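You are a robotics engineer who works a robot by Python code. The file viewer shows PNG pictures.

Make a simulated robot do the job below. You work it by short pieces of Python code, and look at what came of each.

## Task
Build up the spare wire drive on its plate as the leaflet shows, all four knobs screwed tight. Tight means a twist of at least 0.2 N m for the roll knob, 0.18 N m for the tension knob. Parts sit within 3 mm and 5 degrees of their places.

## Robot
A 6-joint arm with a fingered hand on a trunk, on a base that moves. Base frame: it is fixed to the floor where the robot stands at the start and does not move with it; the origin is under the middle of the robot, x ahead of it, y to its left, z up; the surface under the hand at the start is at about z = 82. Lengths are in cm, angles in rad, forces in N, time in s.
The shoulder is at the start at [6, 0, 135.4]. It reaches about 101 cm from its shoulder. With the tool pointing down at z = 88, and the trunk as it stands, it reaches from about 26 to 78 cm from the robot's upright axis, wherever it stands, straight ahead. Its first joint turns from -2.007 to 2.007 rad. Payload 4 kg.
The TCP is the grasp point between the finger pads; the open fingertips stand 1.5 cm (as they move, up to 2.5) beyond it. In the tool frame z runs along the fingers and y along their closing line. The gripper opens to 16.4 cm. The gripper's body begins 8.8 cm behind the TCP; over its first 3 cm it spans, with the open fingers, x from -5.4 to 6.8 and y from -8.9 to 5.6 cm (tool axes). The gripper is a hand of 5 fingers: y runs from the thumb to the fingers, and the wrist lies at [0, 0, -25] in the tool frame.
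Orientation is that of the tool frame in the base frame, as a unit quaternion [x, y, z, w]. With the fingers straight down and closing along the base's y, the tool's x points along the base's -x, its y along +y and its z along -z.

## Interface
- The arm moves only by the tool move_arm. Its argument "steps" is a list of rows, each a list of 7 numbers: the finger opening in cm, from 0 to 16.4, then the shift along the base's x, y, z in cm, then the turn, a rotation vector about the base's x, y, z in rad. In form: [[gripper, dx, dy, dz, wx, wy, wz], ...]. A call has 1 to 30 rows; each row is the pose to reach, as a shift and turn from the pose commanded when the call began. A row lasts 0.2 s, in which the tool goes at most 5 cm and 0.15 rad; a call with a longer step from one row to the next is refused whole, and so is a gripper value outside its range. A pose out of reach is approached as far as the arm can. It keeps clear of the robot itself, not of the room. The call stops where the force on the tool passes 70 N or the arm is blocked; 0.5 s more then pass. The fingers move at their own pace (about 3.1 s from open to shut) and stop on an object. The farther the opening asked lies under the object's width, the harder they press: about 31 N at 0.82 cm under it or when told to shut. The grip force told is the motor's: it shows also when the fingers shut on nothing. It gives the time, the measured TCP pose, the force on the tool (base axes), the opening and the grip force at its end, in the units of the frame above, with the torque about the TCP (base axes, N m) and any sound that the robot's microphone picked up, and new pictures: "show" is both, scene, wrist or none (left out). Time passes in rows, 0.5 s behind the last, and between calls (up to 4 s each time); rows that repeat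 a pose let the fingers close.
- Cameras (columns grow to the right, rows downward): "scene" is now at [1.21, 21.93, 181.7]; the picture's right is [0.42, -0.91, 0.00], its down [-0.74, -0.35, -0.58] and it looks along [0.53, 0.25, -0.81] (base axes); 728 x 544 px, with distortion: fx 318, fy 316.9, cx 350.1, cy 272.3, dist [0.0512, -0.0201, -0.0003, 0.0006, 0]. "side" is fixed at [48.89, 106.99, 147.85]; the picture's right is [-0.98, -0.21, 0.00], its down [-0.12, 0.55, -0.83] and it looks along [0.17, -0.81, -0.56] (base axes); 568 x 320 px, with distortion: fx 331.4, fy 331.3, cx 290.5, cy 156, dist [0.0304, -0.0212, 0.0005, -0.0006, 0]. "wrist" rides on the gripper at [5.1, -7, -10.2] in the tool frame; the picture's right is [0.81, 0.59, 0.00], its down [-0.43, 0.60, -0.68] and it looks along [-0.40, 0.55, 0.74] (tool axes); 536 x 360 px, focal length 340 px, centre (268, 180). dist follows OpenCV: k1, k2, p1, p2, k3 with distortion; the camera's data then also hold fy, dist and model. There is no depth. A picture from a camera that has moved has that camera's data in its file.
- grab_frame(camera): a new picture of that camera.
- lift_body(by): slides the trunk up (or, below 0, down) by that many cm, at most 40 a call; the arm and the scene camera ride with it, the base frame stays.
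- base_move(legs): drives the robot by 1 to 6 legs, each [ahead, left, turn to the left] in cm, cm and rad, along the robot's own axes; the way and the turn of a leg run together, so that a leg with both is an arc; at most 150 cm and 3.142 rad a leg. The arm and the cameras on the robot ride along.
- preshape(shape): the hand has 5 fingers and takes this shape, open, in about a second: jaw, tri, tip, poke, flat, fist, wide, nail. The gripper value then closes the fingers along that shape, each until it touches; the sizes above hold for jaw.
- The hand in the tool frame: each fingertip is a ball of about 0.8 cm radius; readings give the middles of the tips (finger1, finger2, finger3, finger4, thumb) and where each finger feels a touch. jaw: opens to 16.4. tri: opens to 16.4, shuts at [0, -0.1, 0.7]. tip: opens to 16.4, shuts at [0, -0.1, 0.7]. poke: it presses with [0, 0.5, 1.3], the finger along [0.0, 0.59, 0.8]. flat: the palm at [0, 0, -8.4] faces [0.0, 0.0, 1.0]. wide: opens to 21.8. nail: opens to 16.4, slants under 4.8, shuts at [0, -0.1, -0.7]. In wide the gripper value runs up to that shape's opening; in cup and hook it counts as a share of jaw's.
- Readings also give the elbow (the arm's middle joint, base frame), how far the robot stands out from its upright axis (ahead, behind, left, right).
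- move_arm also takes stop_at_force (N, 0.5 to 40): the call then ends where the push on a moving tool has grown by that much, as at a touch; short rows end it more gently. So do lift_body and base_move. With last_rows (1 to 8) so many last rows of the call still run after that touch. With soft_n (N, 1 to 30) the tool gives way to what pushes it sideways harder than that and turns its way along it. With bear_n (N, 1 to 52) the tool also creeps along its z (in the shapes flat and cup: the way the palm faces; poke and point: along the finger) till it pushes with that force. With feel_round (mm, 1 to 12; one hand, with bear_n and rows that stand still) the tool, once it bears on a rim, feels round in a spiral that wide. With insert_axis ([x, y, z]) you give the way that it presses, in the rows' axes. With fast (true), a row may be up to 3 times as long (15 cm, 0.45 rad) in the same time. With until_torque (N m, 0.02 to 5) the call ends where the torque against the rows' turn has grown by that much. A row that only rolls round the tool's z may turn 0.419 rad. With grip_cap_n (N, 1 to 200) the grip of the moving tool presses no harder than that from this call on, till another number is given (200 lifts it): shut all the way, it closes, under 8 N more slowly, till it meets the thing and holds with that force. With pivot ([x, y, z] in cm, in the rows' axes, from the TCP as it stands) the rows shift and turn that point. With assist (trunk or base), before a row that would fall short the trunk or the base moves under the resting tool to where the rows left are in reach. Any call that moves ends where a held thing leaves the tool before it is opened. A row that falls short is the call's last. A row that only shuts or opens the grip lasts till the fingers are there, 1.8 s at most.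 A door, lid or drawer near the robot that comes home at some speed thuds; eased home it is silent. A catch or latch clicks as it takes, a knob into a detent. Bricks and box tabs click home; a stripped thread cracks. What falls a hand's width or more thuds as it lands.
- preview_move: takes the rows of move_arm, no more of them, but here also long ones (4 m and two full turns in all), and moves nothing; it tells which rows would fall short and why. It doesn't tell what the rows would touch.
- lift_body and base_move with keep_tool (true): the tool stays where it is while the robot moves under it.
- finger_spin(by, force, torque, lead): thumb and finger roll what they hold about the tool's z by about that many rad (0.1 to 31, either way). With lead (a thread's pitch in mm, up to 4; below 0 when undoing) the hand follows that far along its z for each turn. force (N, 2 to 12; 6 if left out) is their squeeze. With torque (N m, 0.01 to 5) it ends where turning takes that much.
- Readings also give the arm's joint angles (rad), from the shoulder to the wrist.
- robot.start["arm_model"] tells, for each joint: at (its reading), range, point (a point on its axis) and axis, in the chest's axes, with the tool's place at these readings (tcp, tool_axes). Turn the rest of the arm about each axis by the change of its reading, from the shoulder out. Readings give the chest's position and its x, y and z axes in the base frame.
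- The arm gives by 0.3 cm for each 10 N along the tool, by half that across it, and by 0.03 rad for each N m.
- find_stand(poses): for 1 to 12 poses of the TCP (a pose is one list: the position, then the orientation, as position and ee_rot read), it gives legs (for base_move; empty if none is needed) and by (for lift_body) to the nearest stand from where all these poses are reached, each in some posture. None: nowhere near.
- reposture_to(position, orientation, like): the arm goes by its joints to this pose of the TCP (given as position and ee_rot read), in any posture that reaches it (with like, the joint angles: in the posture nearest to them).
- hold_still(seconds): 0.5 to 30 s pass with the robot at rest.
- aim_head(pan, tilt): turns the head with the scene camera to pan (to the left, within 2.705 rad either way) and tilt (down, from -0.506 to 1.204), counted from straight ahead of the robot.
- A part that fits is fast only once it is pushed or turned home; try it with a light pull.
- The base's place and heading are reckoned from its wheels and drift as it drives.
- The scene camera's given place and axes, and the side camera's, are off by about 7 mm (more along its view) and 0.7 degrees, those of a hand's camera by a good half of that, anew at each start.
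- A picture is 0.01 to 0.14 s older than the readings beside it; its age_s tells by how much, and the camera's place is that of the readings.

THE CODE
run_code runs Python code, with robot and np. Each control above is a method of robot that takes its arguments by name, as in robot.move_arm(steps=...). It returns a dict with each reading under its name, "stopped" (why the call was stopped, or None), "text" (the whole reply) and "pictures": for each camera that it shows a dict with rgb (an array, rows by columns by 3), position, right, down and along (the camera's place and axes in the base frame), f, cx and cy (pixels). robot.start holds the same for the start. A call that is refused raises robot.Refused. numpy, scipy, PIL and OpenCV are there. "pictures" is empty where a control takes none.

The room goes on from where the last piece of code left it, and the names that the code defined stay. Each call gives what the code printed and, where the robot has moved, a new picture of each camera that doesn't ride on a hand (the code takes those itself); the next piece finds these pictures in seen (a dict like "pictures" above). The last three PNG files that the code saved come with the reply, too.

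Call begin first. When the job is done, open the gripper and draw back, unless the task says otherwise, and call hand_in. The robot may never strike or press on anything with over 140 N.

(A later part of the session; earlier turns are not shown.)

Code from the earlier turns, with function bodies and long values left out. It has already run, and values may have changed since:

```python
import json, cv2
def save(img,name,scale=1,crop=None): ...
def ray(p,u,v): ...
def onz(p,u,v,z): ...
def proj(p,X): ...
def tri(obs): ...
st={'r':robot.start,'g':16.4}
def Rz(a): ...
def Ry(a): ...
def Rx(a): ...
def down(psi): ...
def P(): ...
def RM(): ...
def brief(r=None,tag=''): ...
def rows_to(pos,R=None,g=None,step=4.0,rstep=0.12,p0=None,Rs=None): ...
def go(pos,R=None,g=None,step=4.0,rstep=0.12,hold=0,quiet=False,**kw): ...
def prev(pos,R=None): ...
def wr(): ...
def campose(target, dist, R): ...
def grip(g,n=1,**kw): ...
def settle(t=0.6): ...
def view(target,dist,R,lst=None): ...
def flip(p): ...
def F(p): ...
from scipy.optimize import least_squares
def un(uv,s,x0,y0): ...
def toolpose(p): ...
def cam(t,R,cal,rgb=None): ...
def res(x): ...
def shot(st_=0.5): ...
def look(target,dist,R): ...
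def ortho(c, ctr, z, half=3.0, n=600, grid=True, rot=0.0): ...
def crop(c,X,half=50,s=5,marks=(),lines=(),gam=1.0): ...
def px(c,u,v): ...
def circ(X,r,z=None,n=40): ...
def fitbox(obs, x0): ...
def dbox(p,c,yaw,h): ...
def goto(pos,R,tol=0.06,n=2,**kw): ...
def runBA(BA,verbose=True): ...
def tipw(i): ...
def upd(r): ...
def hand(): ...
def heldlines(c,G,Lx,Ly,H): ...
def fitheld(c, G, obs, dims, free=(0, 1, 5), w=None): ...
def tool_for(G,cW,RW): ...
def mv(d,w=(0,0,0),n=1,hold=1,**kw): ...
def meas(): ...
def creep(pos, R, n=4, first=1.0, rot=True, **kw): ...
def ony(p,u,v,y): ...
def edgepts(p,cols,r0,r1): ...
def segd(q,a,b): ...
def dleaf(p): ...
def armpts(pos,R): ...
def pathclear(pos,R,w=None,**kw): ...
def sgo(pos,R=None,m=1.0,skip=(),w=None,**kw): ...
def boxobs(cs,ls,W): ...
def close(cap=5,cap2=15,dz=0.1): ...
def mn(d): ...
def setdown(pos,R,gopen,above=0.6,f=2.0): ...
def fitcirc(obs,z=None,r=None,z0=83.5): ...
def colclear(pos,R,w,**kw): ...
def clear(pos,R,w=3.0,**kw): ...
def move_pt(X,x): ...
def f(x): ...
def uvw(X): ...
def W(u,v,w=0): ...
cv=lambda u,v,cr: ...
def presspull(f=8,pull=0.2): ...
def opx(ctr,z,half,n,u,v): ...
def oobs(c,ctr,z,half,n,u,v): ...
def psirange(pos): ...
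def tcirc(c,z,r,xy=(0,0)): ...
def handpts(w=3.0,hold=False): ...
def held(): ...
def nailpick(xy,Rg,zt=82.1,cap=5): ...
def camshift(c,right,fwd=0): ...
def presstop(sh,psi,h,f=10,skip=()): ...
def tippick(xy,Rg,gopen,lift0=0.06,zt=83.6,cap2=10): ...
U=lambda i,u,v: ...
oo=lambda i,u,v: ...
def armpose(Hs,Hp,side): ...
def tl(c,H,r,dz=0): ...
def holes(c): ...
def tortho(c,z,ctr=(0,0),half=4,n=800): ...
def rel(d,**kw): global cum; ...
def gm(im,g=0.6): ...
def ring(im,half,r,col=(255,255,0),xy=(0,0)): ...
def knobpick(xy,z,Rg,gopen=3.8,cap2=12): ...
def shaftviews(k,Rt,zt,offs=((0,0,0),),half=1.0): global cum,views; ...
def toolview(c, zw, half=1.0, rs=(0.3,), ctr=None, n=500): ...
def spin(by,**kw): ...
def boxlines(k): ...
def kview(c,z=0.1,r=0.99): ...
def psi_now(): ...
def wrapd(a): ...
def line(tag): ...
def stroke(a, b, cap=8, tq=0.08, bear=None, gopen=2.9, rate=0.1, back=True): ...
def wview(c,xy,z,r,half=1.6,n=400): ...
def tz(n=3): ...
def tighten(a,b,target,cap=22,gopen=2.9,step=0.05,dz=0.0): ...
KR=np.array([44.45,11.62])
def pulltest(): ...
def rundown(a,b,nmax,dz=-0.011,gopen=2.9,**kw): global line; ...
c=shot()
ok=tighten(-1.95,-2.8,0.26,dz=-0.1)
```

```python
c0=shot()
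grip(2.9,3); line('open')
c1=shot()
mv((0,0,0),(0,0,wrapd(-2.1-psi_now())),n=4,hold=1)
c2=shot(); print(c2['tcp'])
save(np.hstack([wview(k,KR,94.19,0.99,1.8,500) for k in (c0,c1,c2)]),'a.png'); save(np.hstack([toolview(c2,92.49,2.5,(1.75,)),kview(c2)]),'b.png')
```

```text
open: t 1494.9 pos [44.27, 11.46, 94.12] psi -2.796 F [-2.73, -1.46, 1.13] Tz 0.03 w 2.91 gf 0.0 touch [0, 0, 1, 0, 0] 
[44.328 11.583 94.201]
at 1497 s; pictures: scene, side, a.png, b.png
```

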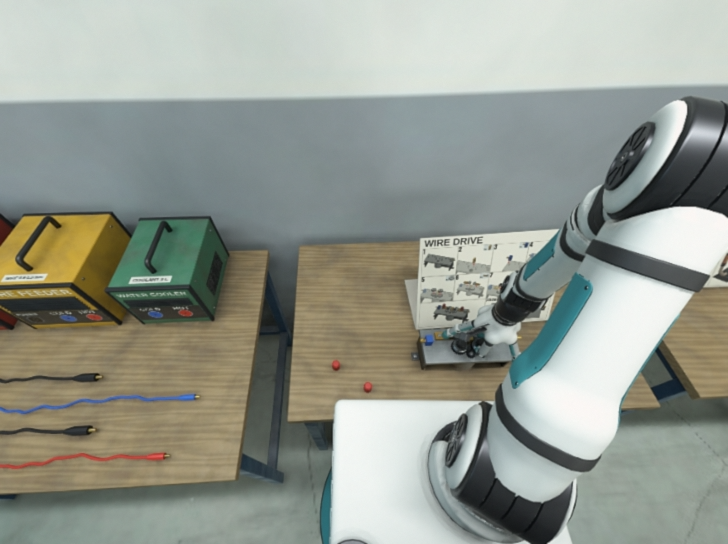

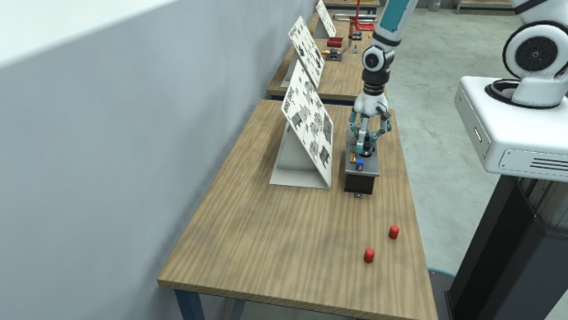

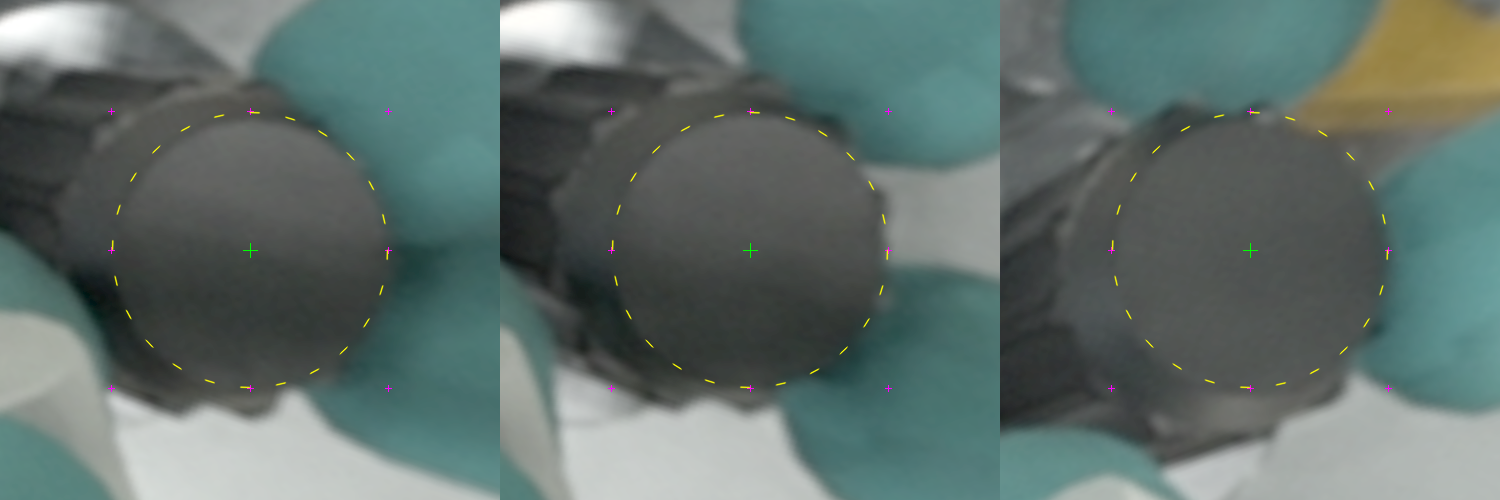

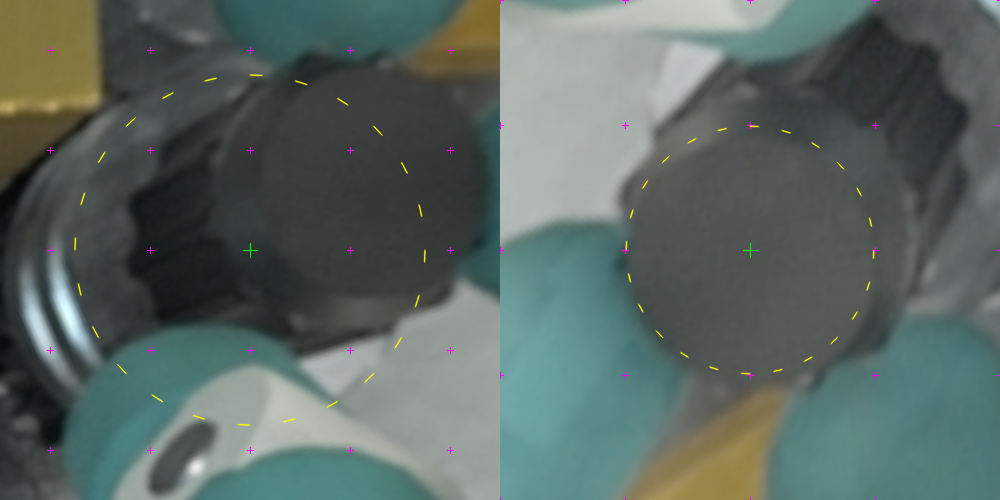

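```python
r=robot.hold_still(seconds=0.5); upd(r); brief(); hand()
grip(3.6,3); brief(); hand()
c=shot(); save(c['rgb'],'a.png',2)
```

```text
t 1497.8 pos [44.43, 11.51, 94.29] ypr [-2.099 -0.003 -0.002] F [0.0, -4.3, -0.9] T [-0.03, 0.01, -0.03] w 2.87 gf 0.1 stop None
   tips [[8.93, -2.9, 0.51], [0.8, 1.83, 0.52], [-1.27, 1.18, 0.39], [-8.96, -2.88, 0.48], [-0.02, -2.03, 0.59]] touch [None, None, [-0.99, 0.75, 0.41], None, None] w 2.87 gf 0.1 meanF [-1.29, -3.56, 0.08]
 t 1499.1 pos [44.42, 11.55, 94.21] ypr [-2.102 -0.003 -0.002] F [-0.1, -0.8, -0.6] T [-0.01, -0.03, 0.02] w 3.79 gf 0.0 stop None
   tips [[11.16, -3.64, -0.98], [1.54, 2.11, 0.56], [-1.47, 2.18, 0.64], [-10.96, -3.53, -0.85], [-0.01, -2.64, 0.56]] touch None w 3.79 gf 0.0 meanF [-0.09, -1.22, -0.29]
at 1500 s; pictures: scene, side, a.png
```

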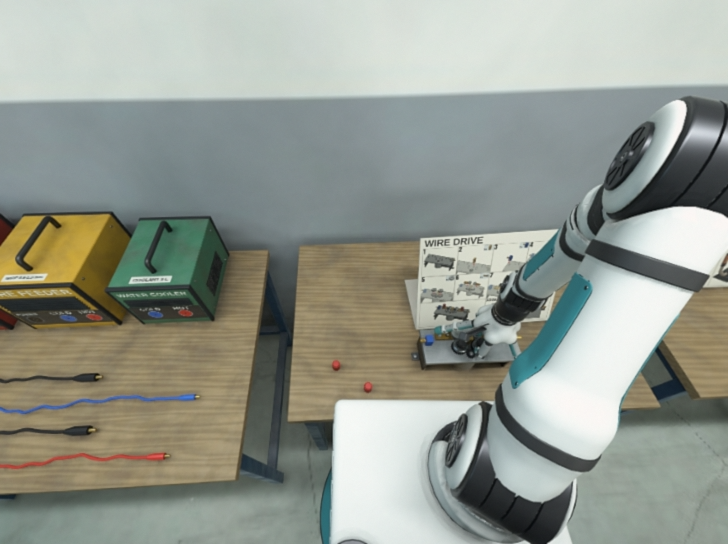

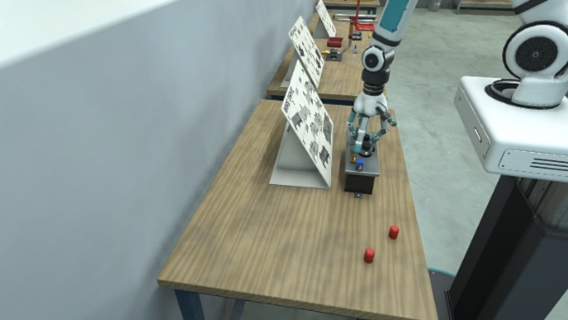

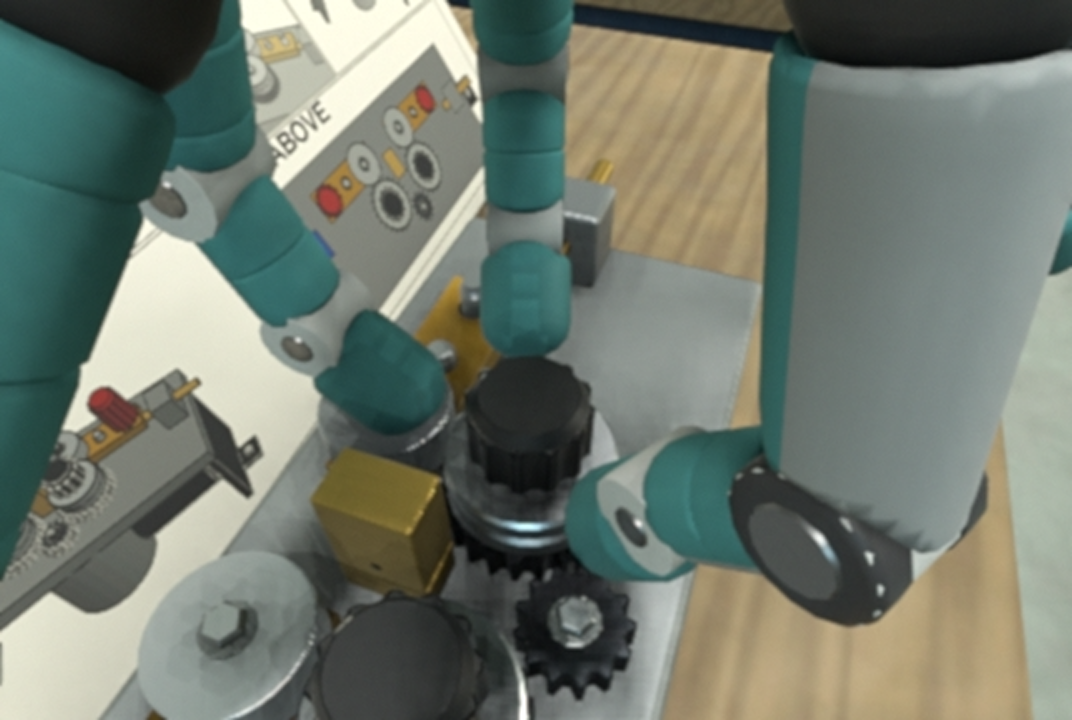

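```python
def tighten2(target,cap=28,step=0.04,nmax=10,drop=0.05):
    t0=tz(4); cs=[shot()]
    grip(0,6,grip_cap_n=8); mv((0,0,0),hold=6,grip_cap_n=cap); line('shut'); hand(); print('zero',t0,'after grip',tz(2))
    best=0
    for i in range(nmax):
        r=mv((0,0,0),(0,0,-step),n=1,hold=0)
        assert 'heard' not in r['text'], r['text']
        t=(r['wrist_torque'][2]+3*tz(3))/4-t0; q=st['r']
        print(f"  turned {step*(i+1):.2f} T {t:.3f} gf {q['gripper_force']} w {q['width']} F {q.get('mean force')} tips {[q['fingertips'][j] for j in (1,2,4)]}")
        if t>=target: print('confirm',tz(5)-t0); hand(); cs.append(shot()); return True,cs
        if t<best-drop: break
        best=max(best,t)
    cs.append(shot()); return False,cs
ok,cs=tighten2(0.26); print(ok)
save(np.hstack([wview(k,KR,94.19,0.99,1.8,600) for k in cs]),'a.png')
```

```text
shut: t 1505.7 pos [44.42, 11.58, 94.17] psi -2.102 F [0.04, 0.33, -0.31] Tz -0.02 w 2.16 gf 19.6 touch [0, 1, 1, 0, 1] 
   tips [[8.9, -2.8, 0.49], [0.98, 1.53, 0.61], [-1.11, 1.49, 0.68], [-9.73, -3.19, 0.15], [-0.06, -1.73, 0.63]] touch [None, [0.59, 1.04, 0.62], [-0.82, 1.11, 0.7], None, [-0.17, -1.28, 0.57]] w 2.16 gf 19.6 meanF [0.04, 0.33, -0.31]
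zero 0.015 after grip -0.055
  turned 0.04 T 0.010 gf 20.0 w 2.19 F [0.27, -0.87, -0.01] tips [[0.96, 1.45, 0.49], [-1.11, 1.49, 0.68], [-0.06, -1.73, 0.63]]
  turned 0.08 T 0.038 gf 27.9 w 2.22 F [-0.1, -0.46, -0.18] tips [[1.01, 1.36, 0.6], [-1.03, 1.45, 0.64], [-0.06, -1.73, 0.63]]
  turned 0.12 T 0.107 gf 27.9 w 2.21 F [-0.28, -0.91, 0.18] tips [[1.03, 1.46, 0.62], [-1.03, 1.45, 0.64], [-0.06, -1.73, 0.63]]
  turned 0.16 T 0.128 gf 28.3 w 2.2 F [0.06, -0.93, 0.19] tips [[1.03, 1.46, 0.62], [-1.03, 1.45, 0.64], [-0.06, -1.73, 0.63]]
  turned 0.20 T 0.162 gf 28.0 w 2.2 F [0.02, -1.13, -0.03] tips [[1.02, 1.31, 0.64], [-1.07, 1.55, 0.56], [-0.06, -1.73, 0.63]]
  turned 0.24 T 0.227 gf 27.7 w 2.21 F [0.39, -0.55, -0.05] tips [[0.97, 1.37, 0.46], [-1.06, 1.5, 0.65], [-0.06, -1.73, 0.63]]
  turned 0.28 T 0.040 gf 28.3 w 2.17 F [3.85, 2.06, 0.25] tips [[0.84, 1.61, 0.49], [-1.29, 1.32, 0.73], [-0.06, -1.73, 0.63]]
False
at 1522 s; pictures: scene, side, a.png
```

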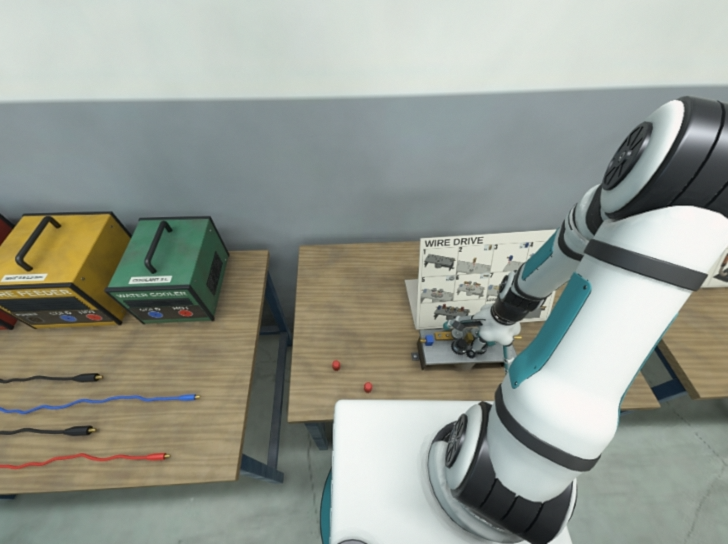

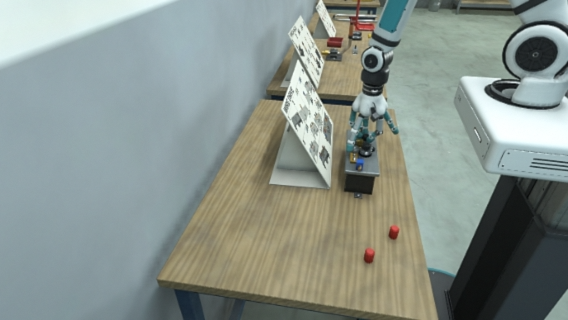

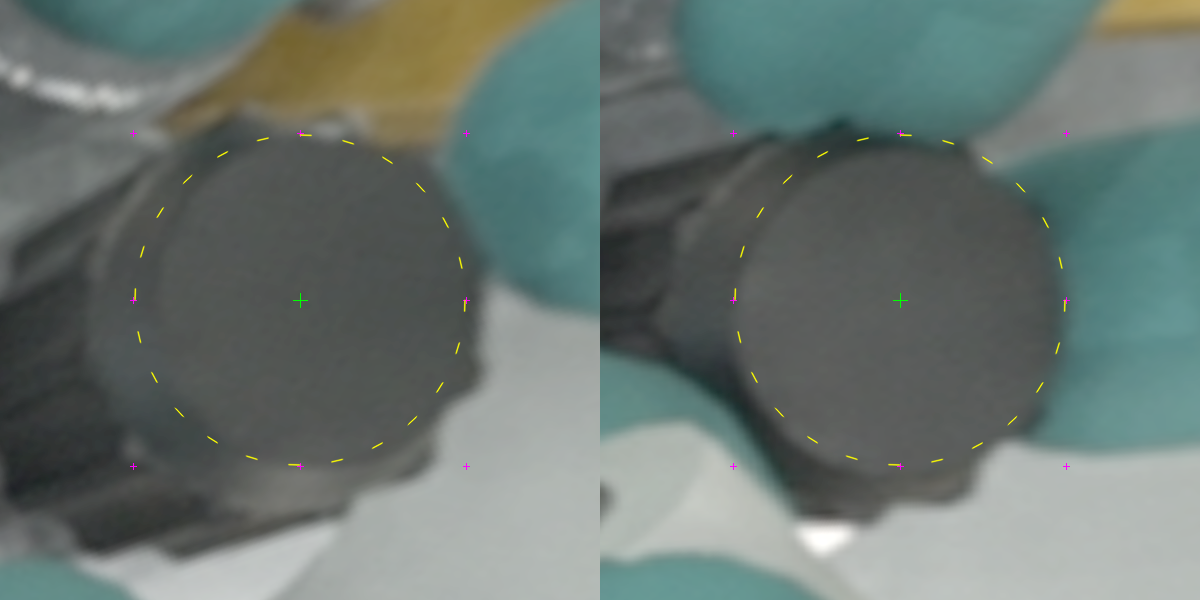

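```python
grip(3.7,4); line('open'); hand()
c3=shot()
def ribview(c,xy,z,n=600,half=1.8,phase=None,r=1.2,N=12):
    im=gm(ortho(c,xy,z,half,n,grid=False),0.55); s=n/2/half
    im=ring(im,half,r)
    for a in range(0,360,30):
        t=np.radians(a); p=lambda rr:(int(n/2-rr*s*np.sin(t)),int(n/2-rr*s*np.cos(t)))
        cv2.line(im,p(r+0.15),p(r+0.45),(255,0,255),1); cv2.putText(im,str(a),p(r+0.35),0,0.4,(255,0,0),1)
    return im
save(np.hstack([ribview(k,KR,93.95) for k in (cs[0],cs[1],c3)]),'a.png'); print([k['tcp'] for k in (cs[0],cs[1],c3)])
```

```text
open: t 1523.8 pos [44.43, 11.76, 94.11] psi -2.384 F [0.78, 0.27, -0.09] Tz 0.01 w 3.79 gf 0.1 touch [0, 0, 0, 0, 0] 
   tips [[11.18, -3.74, -1.08], [1.5, 2.18, 0.61], [-1.55, 2.11, 0.65], [-11.3, -3.68, -1.07], [-0.07, -2.71, 0.64]] touch None w 3.79 gf 0.1 meanF [0.78, 0.27, -0.09]
[array([44.446, 11.612, 94.264]), array([44.535, 11.748, 94.126]), array([44.403, 11.656, 94.178])]
at 1524 s; pictures: scene, side, a.png
```

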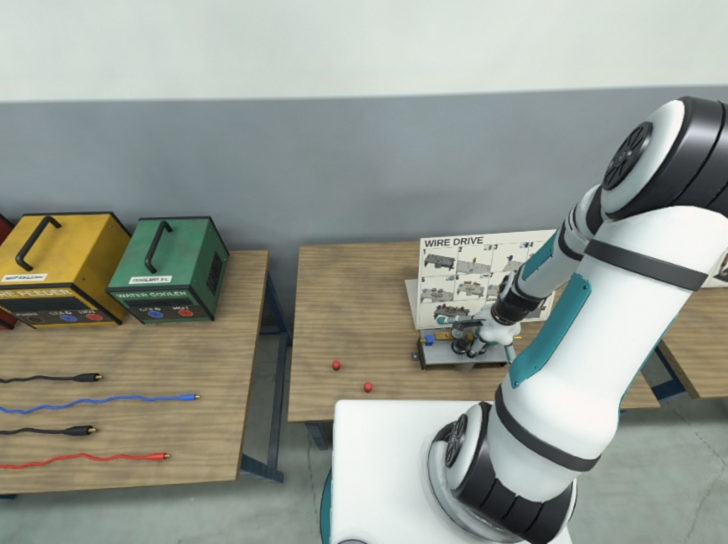

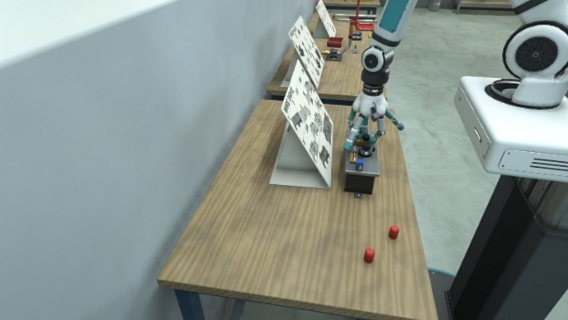

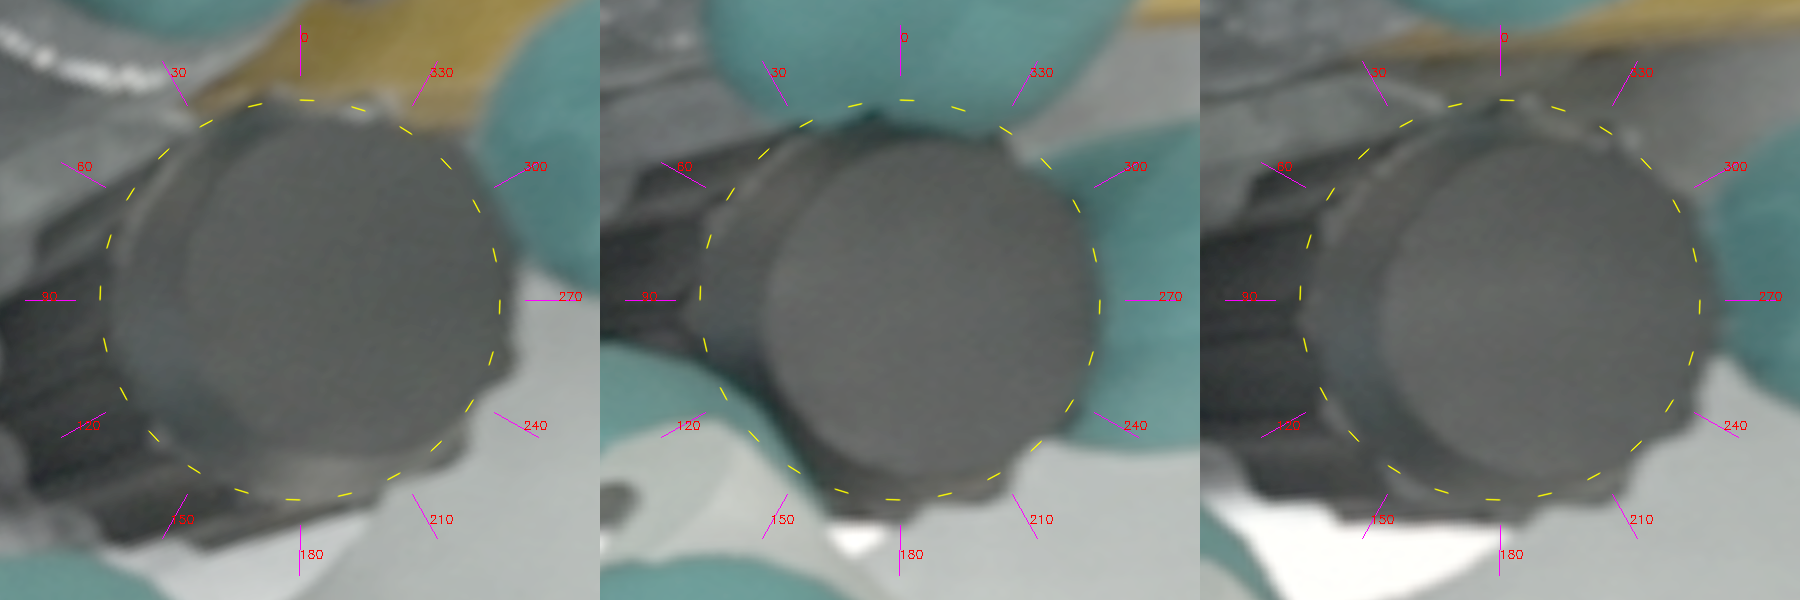

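```python
mv((0,0,0.08),(0,0,wrapd(-2.5-psi_now())),n=1,hold=1)
t0=tz(4); cs=[shot()]; print('zero',t0,cs[0]['tcp'])
grip(0,6,grip_cap_n=8); mv((0,0,0),hold=6,grip_cap_n=18); line('shut'); hand(); print('after grip',tz(3))
def stepturn(step,t0):
    r=mv((0,0,0),(0,0,-step),n=1,hold=0)
    assert 'heard' not in r['text'], r['text']
    t=(r['wrist_torque'][2]+3*tz(3))/4-t0; q=st['r']
    print(f"psi {psi_now():.3f} T {t:.3f} gf {q['gripper_force']} w {q['width']} F {q.get('mean force')} tips {[q['fingertips'][j] for j in (1,2,4)]} touch {q.get('touch')}")
    return t
best=0
for i in range(7):
    t=stepturn(0.04,t0); cs.append(shot(0))
    if t>=0.25 or t<best-0.05: break
    best=max(best,t)
ims=[ribview(k,KR,93.95,400) for k in cs]
ims+=[np.zeros_like(ims[0])]*(8-len(ims))
save(np.vstack([np.hstack(ims[:4]),np.hstack(ims[4:])]),'a.png')
```

```text
zero -0.0024999999999999996 [44.412 11.636 94.338]
shut: t 1531.3 pos [44.45, 11.61, 94.27] psi -2.494 F [0.21, -0.37, 0.14] Tz -0.02 w 2.22 gf 18.2 touch [0, 1, 1, 0, 1] 
   tips [[9.0, -2.83, 0.53], [1.11, 1.5, 0.62], [-1.11, 1.53, 0.61], [-8.74, -2.89, 0.51], [-0.01, -1.75, 0.61]] touch [None, [0.82, 1.03, 0.52], [-0.76, 0.98, 0.59], None, [-0.02, -1.16, 0.55]] w 2.22 gf 18.2 meanF [0.21, -0.37, 0.14]
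after grip -0.03333333333333333
psi -2.532 T 0.025 gf 18.0 w 2.22 F [-2.71, -0.47, -0.34] tips [[1.11, 1.5, 0.62], [-1.11, 1.53, 0.61], [-0.01, -1.75, 0.61]] touch [None, [0.82, 0.96, 0.61], [-0.78, 1.03, 0.55], None, [0.02, -1.12, 0.64]]
psi -2.570 T 0.083 gf 17.6 w 2.21 F [-0.87, -1.02, -0.09] tips [[1.06, 1.52, 0.64], [-1.06, 1.44, 0.69], [-0.01, -1.75, 0.61]] touch [None, [0.93, 0.94, 0.6], [-0.71, 0.95, 0.53], None, [0.04, -1.17, 0.6]]
psi -2.616 T 0.098 gf 17.8 w 2.22 F [-0.24, -0.41, 0.22] tips [[1.16, 1.59, 0.6], [-1.13, 1.4, 0.54], [-0.01, -1.75, 0.61]] touch [None, [0.78, 1.03, 0.54], [-0.74, 1.05, 0.62], None, [0.03, -1.19, 0.57]]
psi -2.651 T 0.100 gf 18.1 w 2.22 F [-0.02, -0.5, 0.33] tips [[1.16, 1.59, 0.6], [-1.13, 1.4, 0.54], [-0.01, -1.75, 0.61]] touch [None, [0.84, 1.01, 0.6], [-0.72, 1.03, 0.61], None, [0.0, -1.2, 0.64]]
psi -2.692 T 0.122 gf 17.9 w 2.21 F [-2.05, -0.65, 0.36] tips [[1.16, 1.59, 0.6], [-1.13, 1.4, 0.54], [-0.01, -1.75, 0.61]] touch [None, [0.81, 0.99, 0.64], [-0.8, 1.01, 0.59], None, [0.02, -1.25, 0.62]]
psi -2.731 T 0.107 gf 18.0 w 2.21 F [-1.06, -0.57, 0.02] tips [[1.16, 1.59, 0.6], [-1.13, 1.4, 0.54], [-0.01, -1.75, 0.61]] touch [None, [0.76, 1.03, 0.56], [-0.7, 1.01, 0.65], None, [-0.04, -1.19, 0.6]]
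psi -2.772 T 0.133 gf 18.1 w 2.21 F [-2.9, -0.72, -0.17] tips [[1.02, 1.46, 0.57], [-1.13, 1.4, 0.54], [-0.01, -1.75, 0.61]] touch [None, [0.82, 1.01, 0.6], [-0.79, 1.0, 0.62], None, [0.01, -1.1, 0.59]]
at 1547 s; pictures: scene, side, a.png
```

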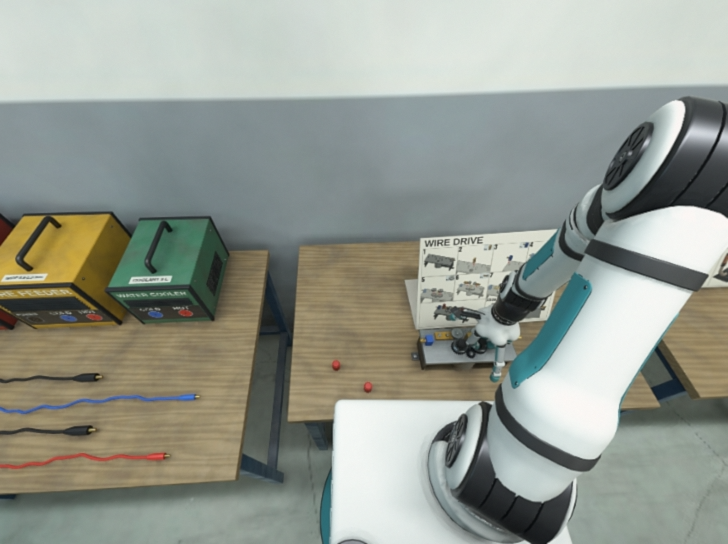

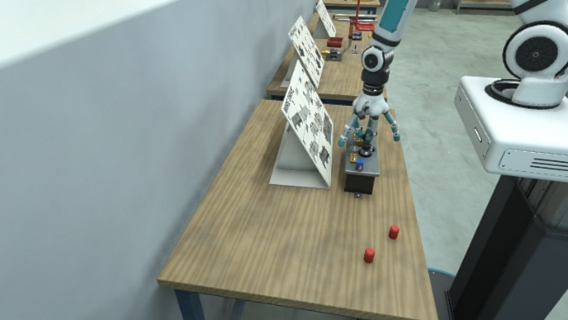

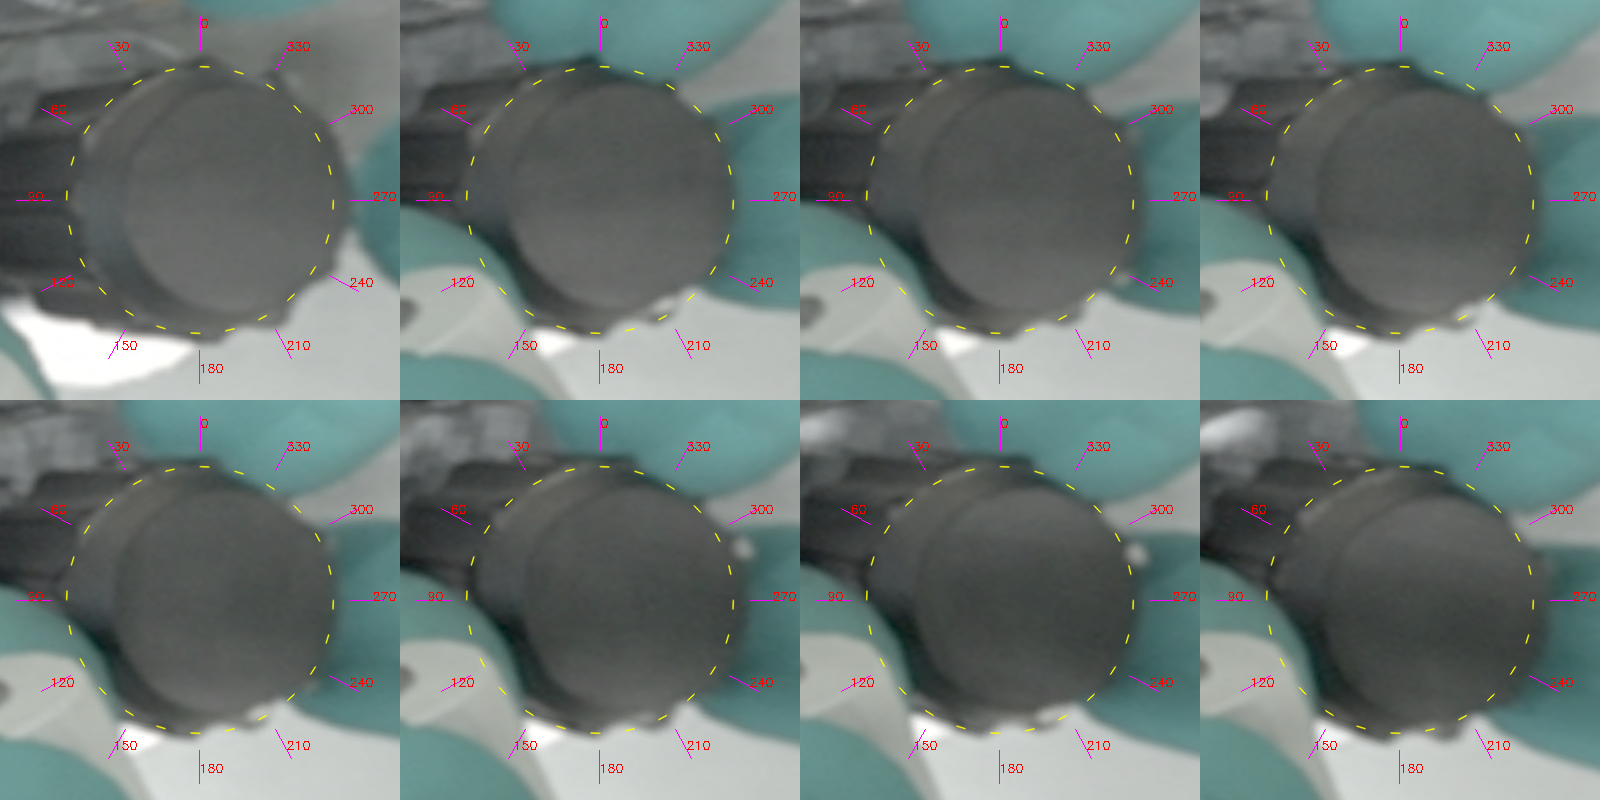

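```python
def regrip(a,cap,gopen=3.4,dz=0):
    grip(gopen,3); d=wrapd(a-psi_now())
    mv((0,0,dz),(0,0,d),n=max(1,int(np.ceil(abs(d)/0.2))),hold=1)
    t0=tz(4); c=shot(0)
    grip(0,6,grip_cap_n=8); mv((0,0,0),hold=6,grip_cap_n=cap); line('shut'); print('zero',t0,'after grip',tz(3))
    return t0,c
def stepturn(step,t0):
    r=mv((0,0,0),(0,0,-step),n=1,hold=0)
    assert 'heard' not in r['text'], r['text']
    v=[r['wrist_torque'][2]]+[tz(1) for _ in range(3)]; t=np.mean(v)-t0; q=st['r']
    print(f"psi {psi_now():.3f} T {t:.3f} {v} gf {q['gripper_force']} w {q['width']} F {q.get('mean force')} z {q['position'][2]}")
    return t
t0,c=regrip(-1.95,16); cs=[c]; best=0
for i in range(14):
    t=stepturn(0.06,t0)
    if i%2: cs.append(shot(0))
    if t>=0.25 or t<best-0.07: break
    best=max(best,t)
if not i%2: cs.append(shot(0))
def mont(ims,k=4):
    ims=list(ims); ims+=[np.zeros_like(ims[0])]*(-len(ims)%k)
    return np.vstack([np.hstack(ims[i:i+k]) for i in range(0,len(ims),k)])
save(mont([ribview(k,KR,93.95,400) for k in cs]),'a.png')
```

```text
shut: t 1555.8 pos [44.39, 11.64, 94.15] psi -1.955 F [-0.2, -1.22, -0.01] Tz -0.01 w 2.28 gf 13.5 touch [0, 1, 1, 0, 1] 
zero 0.01 after grip -0.0033333333333333327
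psi -2.015 T 0.008 [0.0, 0.03, 0.01, 0.03] gf 10.8 w 2.22 F [-0.2, 0.05, 0.11] z 94.15
psi -2.067 T 0.070 [0.07, 0.08, 0.1, 0.07] gf 15.7 w 2.23 F [-0.15, 0.01, -0.62] z 94.17
psi -2.129 T 0.123 [0.13, 0.12, 0.14, 0.14] gf 16.4 w 2.27 F [-0.34, 0.07, 0.4] z 94.17
psi -2.186 T 0.118 [0.11, 0.13, 0.11, 0.16] gf 15.9 w 2.22 F [-0.48, -0.14, -0.17] z 94.18
psi -2.248 T 0.133 [0.15, 0.15, 0.13, 0.14] gf 16.1 w 2.18 F [1.07, -0.09, -0.25] z 94.2
psi -2.304 T 0.125 [0.13, 0.14, 0.11, 0.16] gf 15.8 w 2.18 F [0.71, -1.22, 0.4] z 94.21
psi -2.366 T 0.133 [0.15, 0.16, 0.14, 0.12] gf 15.6 w 2.22 F [2.63, -0.95, -0.49] z 94.19
psi -2.427 T 0.167 [0.19, 0.16, 0.17, 0.19] gf 16.3 w 2.22 F [-0.01, -0.97, 0.14] z 94.2
psi -2.484 T 0.232 [0.23, 0.25, 0.25, 0.24] gf 16.1 w 2.26 F [0.85, -1.89, -0.23] z 94.28
psi -2.549 T 0.170 [0.24, 0.19, 0.15, 0.14] gf 15.8 w 2.24 F [-3.16, -0.6, 0.27] z 94.24
psi -2.613 T 0.115 [0.18, 0.13, 0.09, 0.1] gf 15.7 w 2.21 F [-4.6, -1.96, 0.23] z 94.35
at 1581 s; pictures: scene, side, a.png
```

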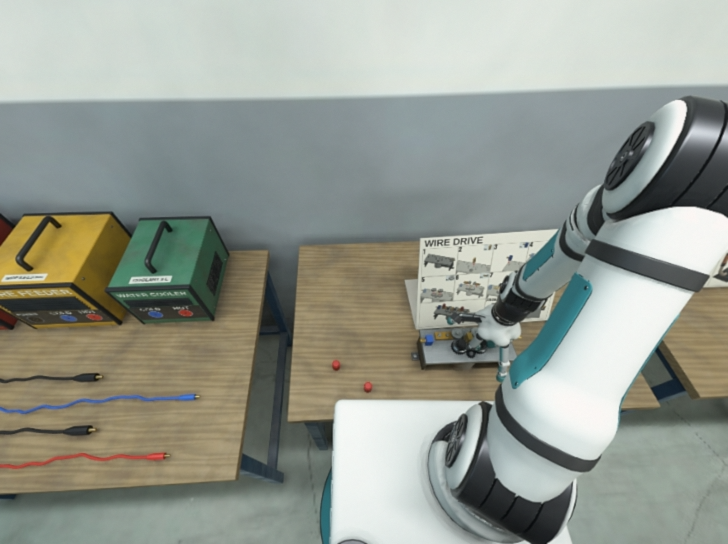

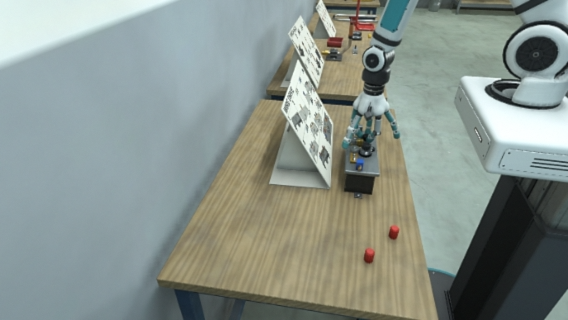

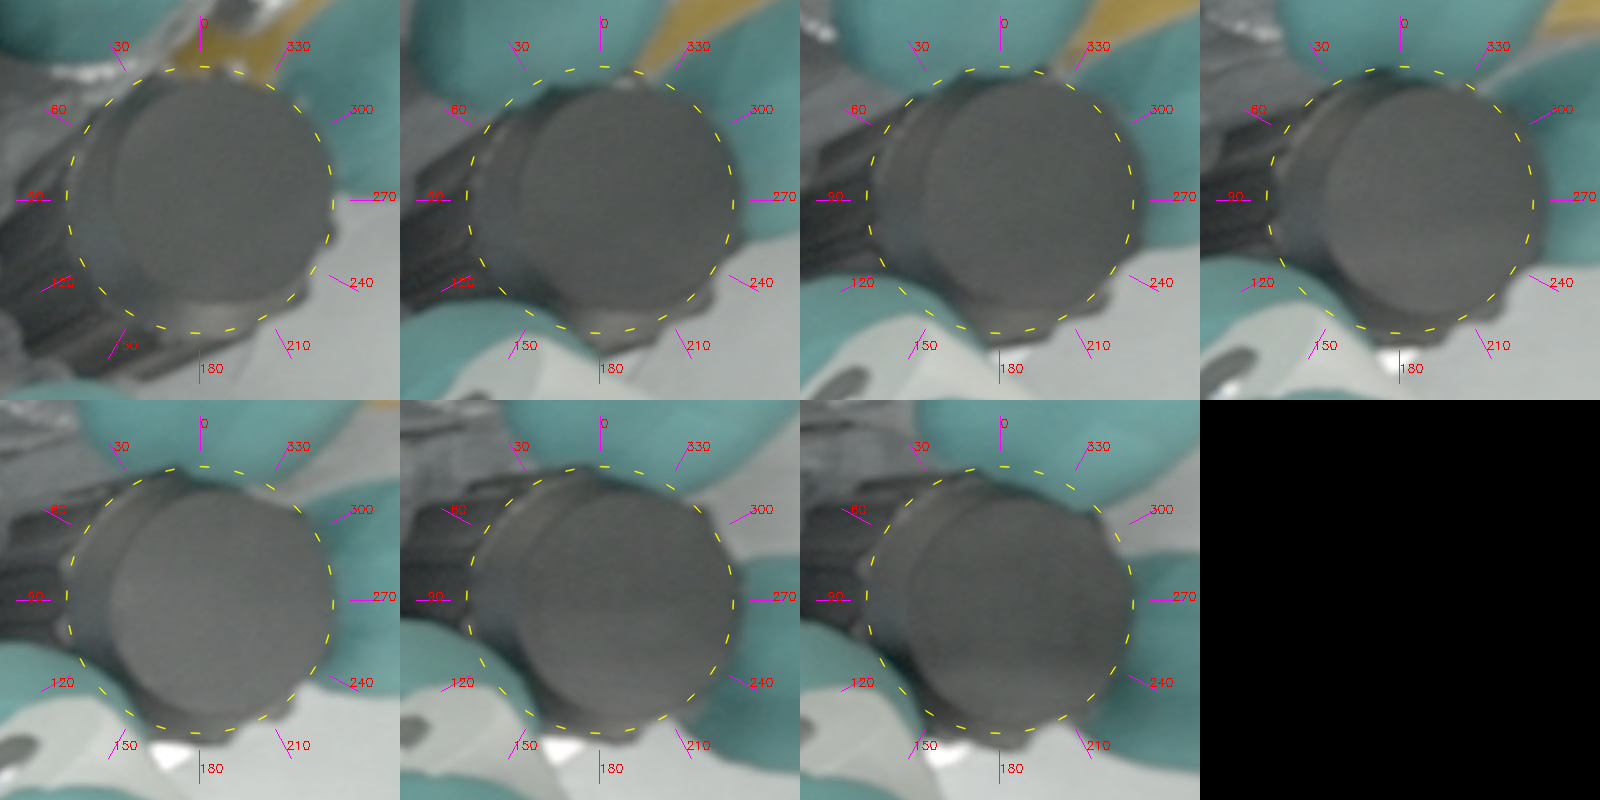

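```python
att4=cs
grip(3.6,4); line('open')
c=shot()
from scipy.ndimage import map_coordinates
def ribphase(c,xy,z=93.95,r0=1.09,r1=1.22,N=12,span=85,chan='dark'):
    half=1.8;n=216; s=n/2/half
    im=ortho(c,xy,z,half,n,grid=False).astype(float)
    if chan=='dark':
        g=im.max(2); k=np.median(g[n//2-20:n//2+20,n//2-20:n//2+20]); m=np.clip((g-k-6)/30,0,1)
    else:
        g=(im[...,0]-im[...,1])/(im.sum(2)+10); k=np.median(g[n//2-20:n//2+20,n//2-20:n//2+20]); m=np.clip((k*0.8-g)/(k*0.6),0,1)
    o=ray(c,268,180)[0]; az=np.arctan2(xy[1]-o[1],xy[0]-o[0])
    th=az+np.radians(np.arange(-span,span+1,1.5)); rr=np.linspace(r0-0.22,r1+0.22,46)
    cx=cy=0
    for it in range(6):
        X=cx+rr[None]*np.cos(th)[:,None]; Y=cy+rr[None]*np.sin(th)[:,None]
        v=map_coordinates(m,[n/2-.5-X*s,n/2-.5-Y*s],order=1)
        v=np.maximum.accumulate(v,1); e=rr[0]+(1-v).sum(1)*(rr[1]-rr[0])
        A=np.c_[np.ones_like(th),np.cos(th),np.sin(th),np.cos(N*th),np.sin(N*th)]
        p=least_squares(lambda p:np.r_[A@p-e,3*(p[0]-(r0+r1)/2-0.02)],[1.15,0,0,0,0],loss='soft_l1',f_scale=0.02).x
        cx+=p[1]; cy+=p[2]
    return round(np.degrees(np.arctan2(p[4],p[3]))/N%(360/N),1),round(np.hypot(p[3],p[4]),3),round(cx,2),round(cy,2)
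for k in [c0,c1,c2,c3]+att4+[c]: print(round(np.arctan2(-k['R'][1,0],-k['R'][0,0]),2),k['r']['width'],ribphase(k,KR))
save(ribview(c,KR,93.95),'a.png')
```

```text
open: t 1584.8 pos [44.23, 11.66, 94.18] psi -2.615 F [-0.25, -0.25, -0.13] Tz 0.0 w 3.52 gf 0.1 touch [0, 0, 0, 0, 0] 
-2.8 2.18 (np.float64(6.7), np.float64(0.002), np.float64(-0.48), np.float64(-1.89))
-2.8 2.83 (np.float64(15.7), np.float64(0.013), np.float64(-0.57), np.float64(-0.99))
-2.1 2.84 (np.float64(5.1), np.float64(0.002), np.float64(0.0), np.float64(-0.14))
-2.38 3.79 (np.float64(23.7), np.float64(0.017), np.float64(0.16), np.float64(0.0))
-1.96 3.41 (np.float64(0.0), np.float64(0.034), np.float64(0.18), np.float64(-0.19))
-2.07 2.23 (np.float64(7.2), np.float64(0.017), np.float64(0.03), np.float64(-0.24))
-2.19 2.22 (np.float64(28.0), np.float64(0.032), np.float64(0.12), np.float64(-0.34))
-2.3 2.18 (np.float64(22.6), np.float64(0.034), np.float64(0.1), np.float64(-0.38))
-2.43 2.22 (np.float64(18.1), np.float64(0.031), np.float64(0.04), np.float64(-0.35))
-2.55 2.24 (np.float64(0.2), np.float64(0.01), np.float64(-0.12), np.float64(-0.24))
-2.61 2.21 (np.float64(27.5), np.float64(0.032), np.float64(-0.19), np.float64(-0.26))
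-2.62 3.52 (np.float64(22.9), np.float64(0.034), np.float64(0.06), np.float64(-0.22))
at 1585 s; pictures: scene, side, a.png
```

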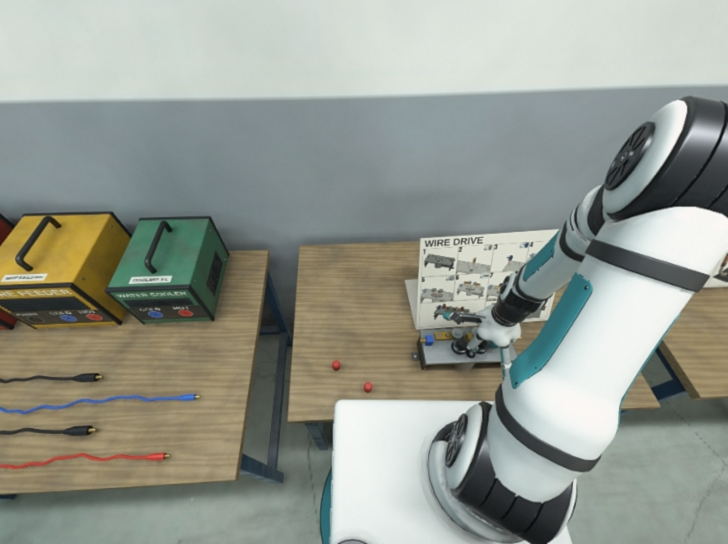

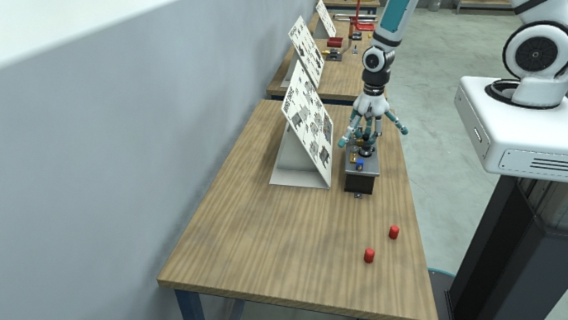

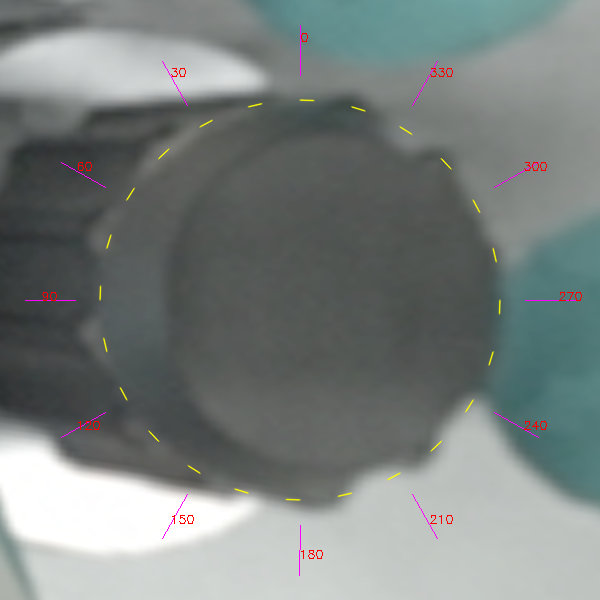

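```python
mv((0,0,0.05),(0,0,wrapd(-2.0-psi_now())),n=4,hold=1)
c=shot(); print(c['tcp'])
save(np.hstack([kview(c,c['tcp'][2]-94.19),ribview(c,KR,93.95,500)]),'a.png')
```

```text
[44.45  11.647 94.402]
at 1587 s; pictures: scene, side, a.png
```

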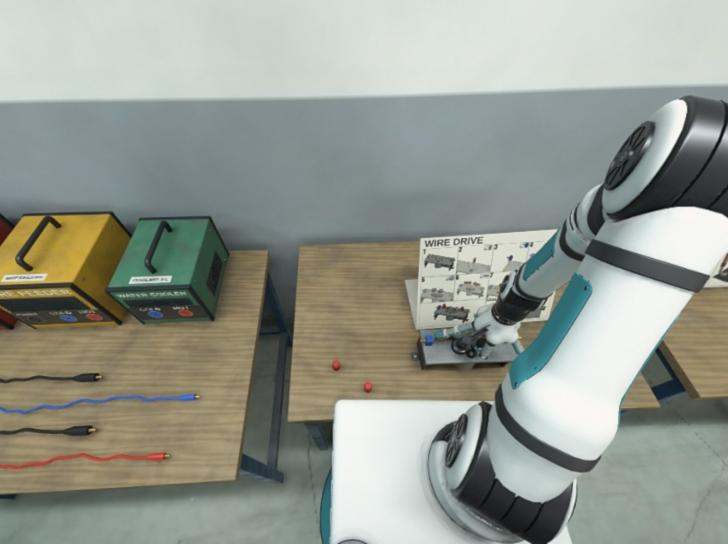

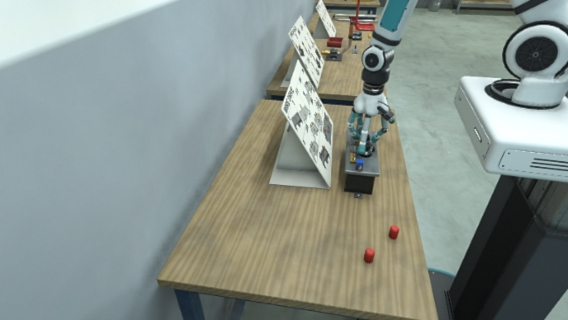

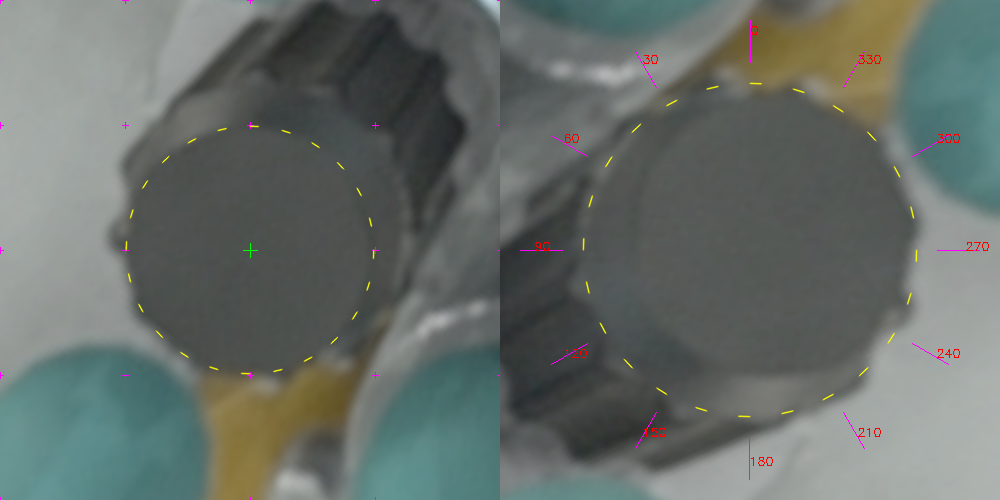

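```python
mv((0,0,-0.08),(0,0,wrapd(-2.17-psi_now())),n=1,hold=1)
t0=tz(4)
grip(0,6,grip_cap_n=8); line('soft'); mv((0,0,0),hold=8,grip_cap_n=22); line('shut'); hand(); tg=tz(4); print('zero',t0,'after grip',tg)
r=mv((0,0,0),(0,0,-0.45),n=15,hold=0,until_torque=float(0.27-(tg-t0))); line('twist'); hand()
print([tz(1) for _ in range(6)]); line('hold')
c=shot(0); save(ribview(c,KR,93.95,500),'a.png')
```

```text
soft: t 1592.3 pos [44.37, 11.61, 94.24] psi -2.172 F [-0.4, 0.86, 0.32] Tz 0.0 w 1.98 gf 7.9 touch [0, 1, 1, 0, 1] 
shut: t 1594.3 pos [44.41, 11.71, 94.23] psi -2.172 F [-0.95, 2.01, 0.19] Tz -0.07 w 1.99 gf 21.6 touch [0, 1, 1, 0, 1] 
   tips [[9.04, -2.94, 0.41], [1.11, 1.42, 0.57], [-1.11, 1.45, 0.63], [-9.07, -2.85, 0.48], [0.03, -1.68, 0.74]] touch [None, [0.66, 1.09, 0.57], [-0.82, 1.11, 0.63], None, [-0.16, -1.3, 0.78]] w 1.99 gf 21.6 meanF [-0.95, 2.01, 0.19]
zero 0.01 after grip -0.042499999999999996
   >> stopped in row 14: the torque grew by the amount asked; the commanded pose is now the measured one
twist: t 1601.0 pos [44.44, 11.66, 94.22] psi -2.524 F [1.3, 0.5, -0.2] Tz 0.33 w 2.01 gf 22.2 touch [0, 1, 1, 0, 1] STOP
   tips [[8.9, -2.92, 0.53], [1.08, 1.4, 0.65], [-1.0, 1.65, 0.51], [-8.96, -2.86, 0.51], [0.03, -1.68, 0.74]] touch [None, [0.67, 0.92, 0.61], [-0.84, 1.1, 0.64], None, [0.16, -1.27, 0.71]] w 2.01 gf 22.2 meanF None
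[0.33, 0.35, 0.38, 0.35, 0.36, 0.35]
hold: t 1604.1 pos [44.44, 11.66, 94.22] psi -2.526 F [2.02, -0.08, 0.03] Tz 0.35 w 2.03 gf 22.4 touch [0, 1, 1, 0, 1]
at 1604 s; pictures: scene, side, a.png
```

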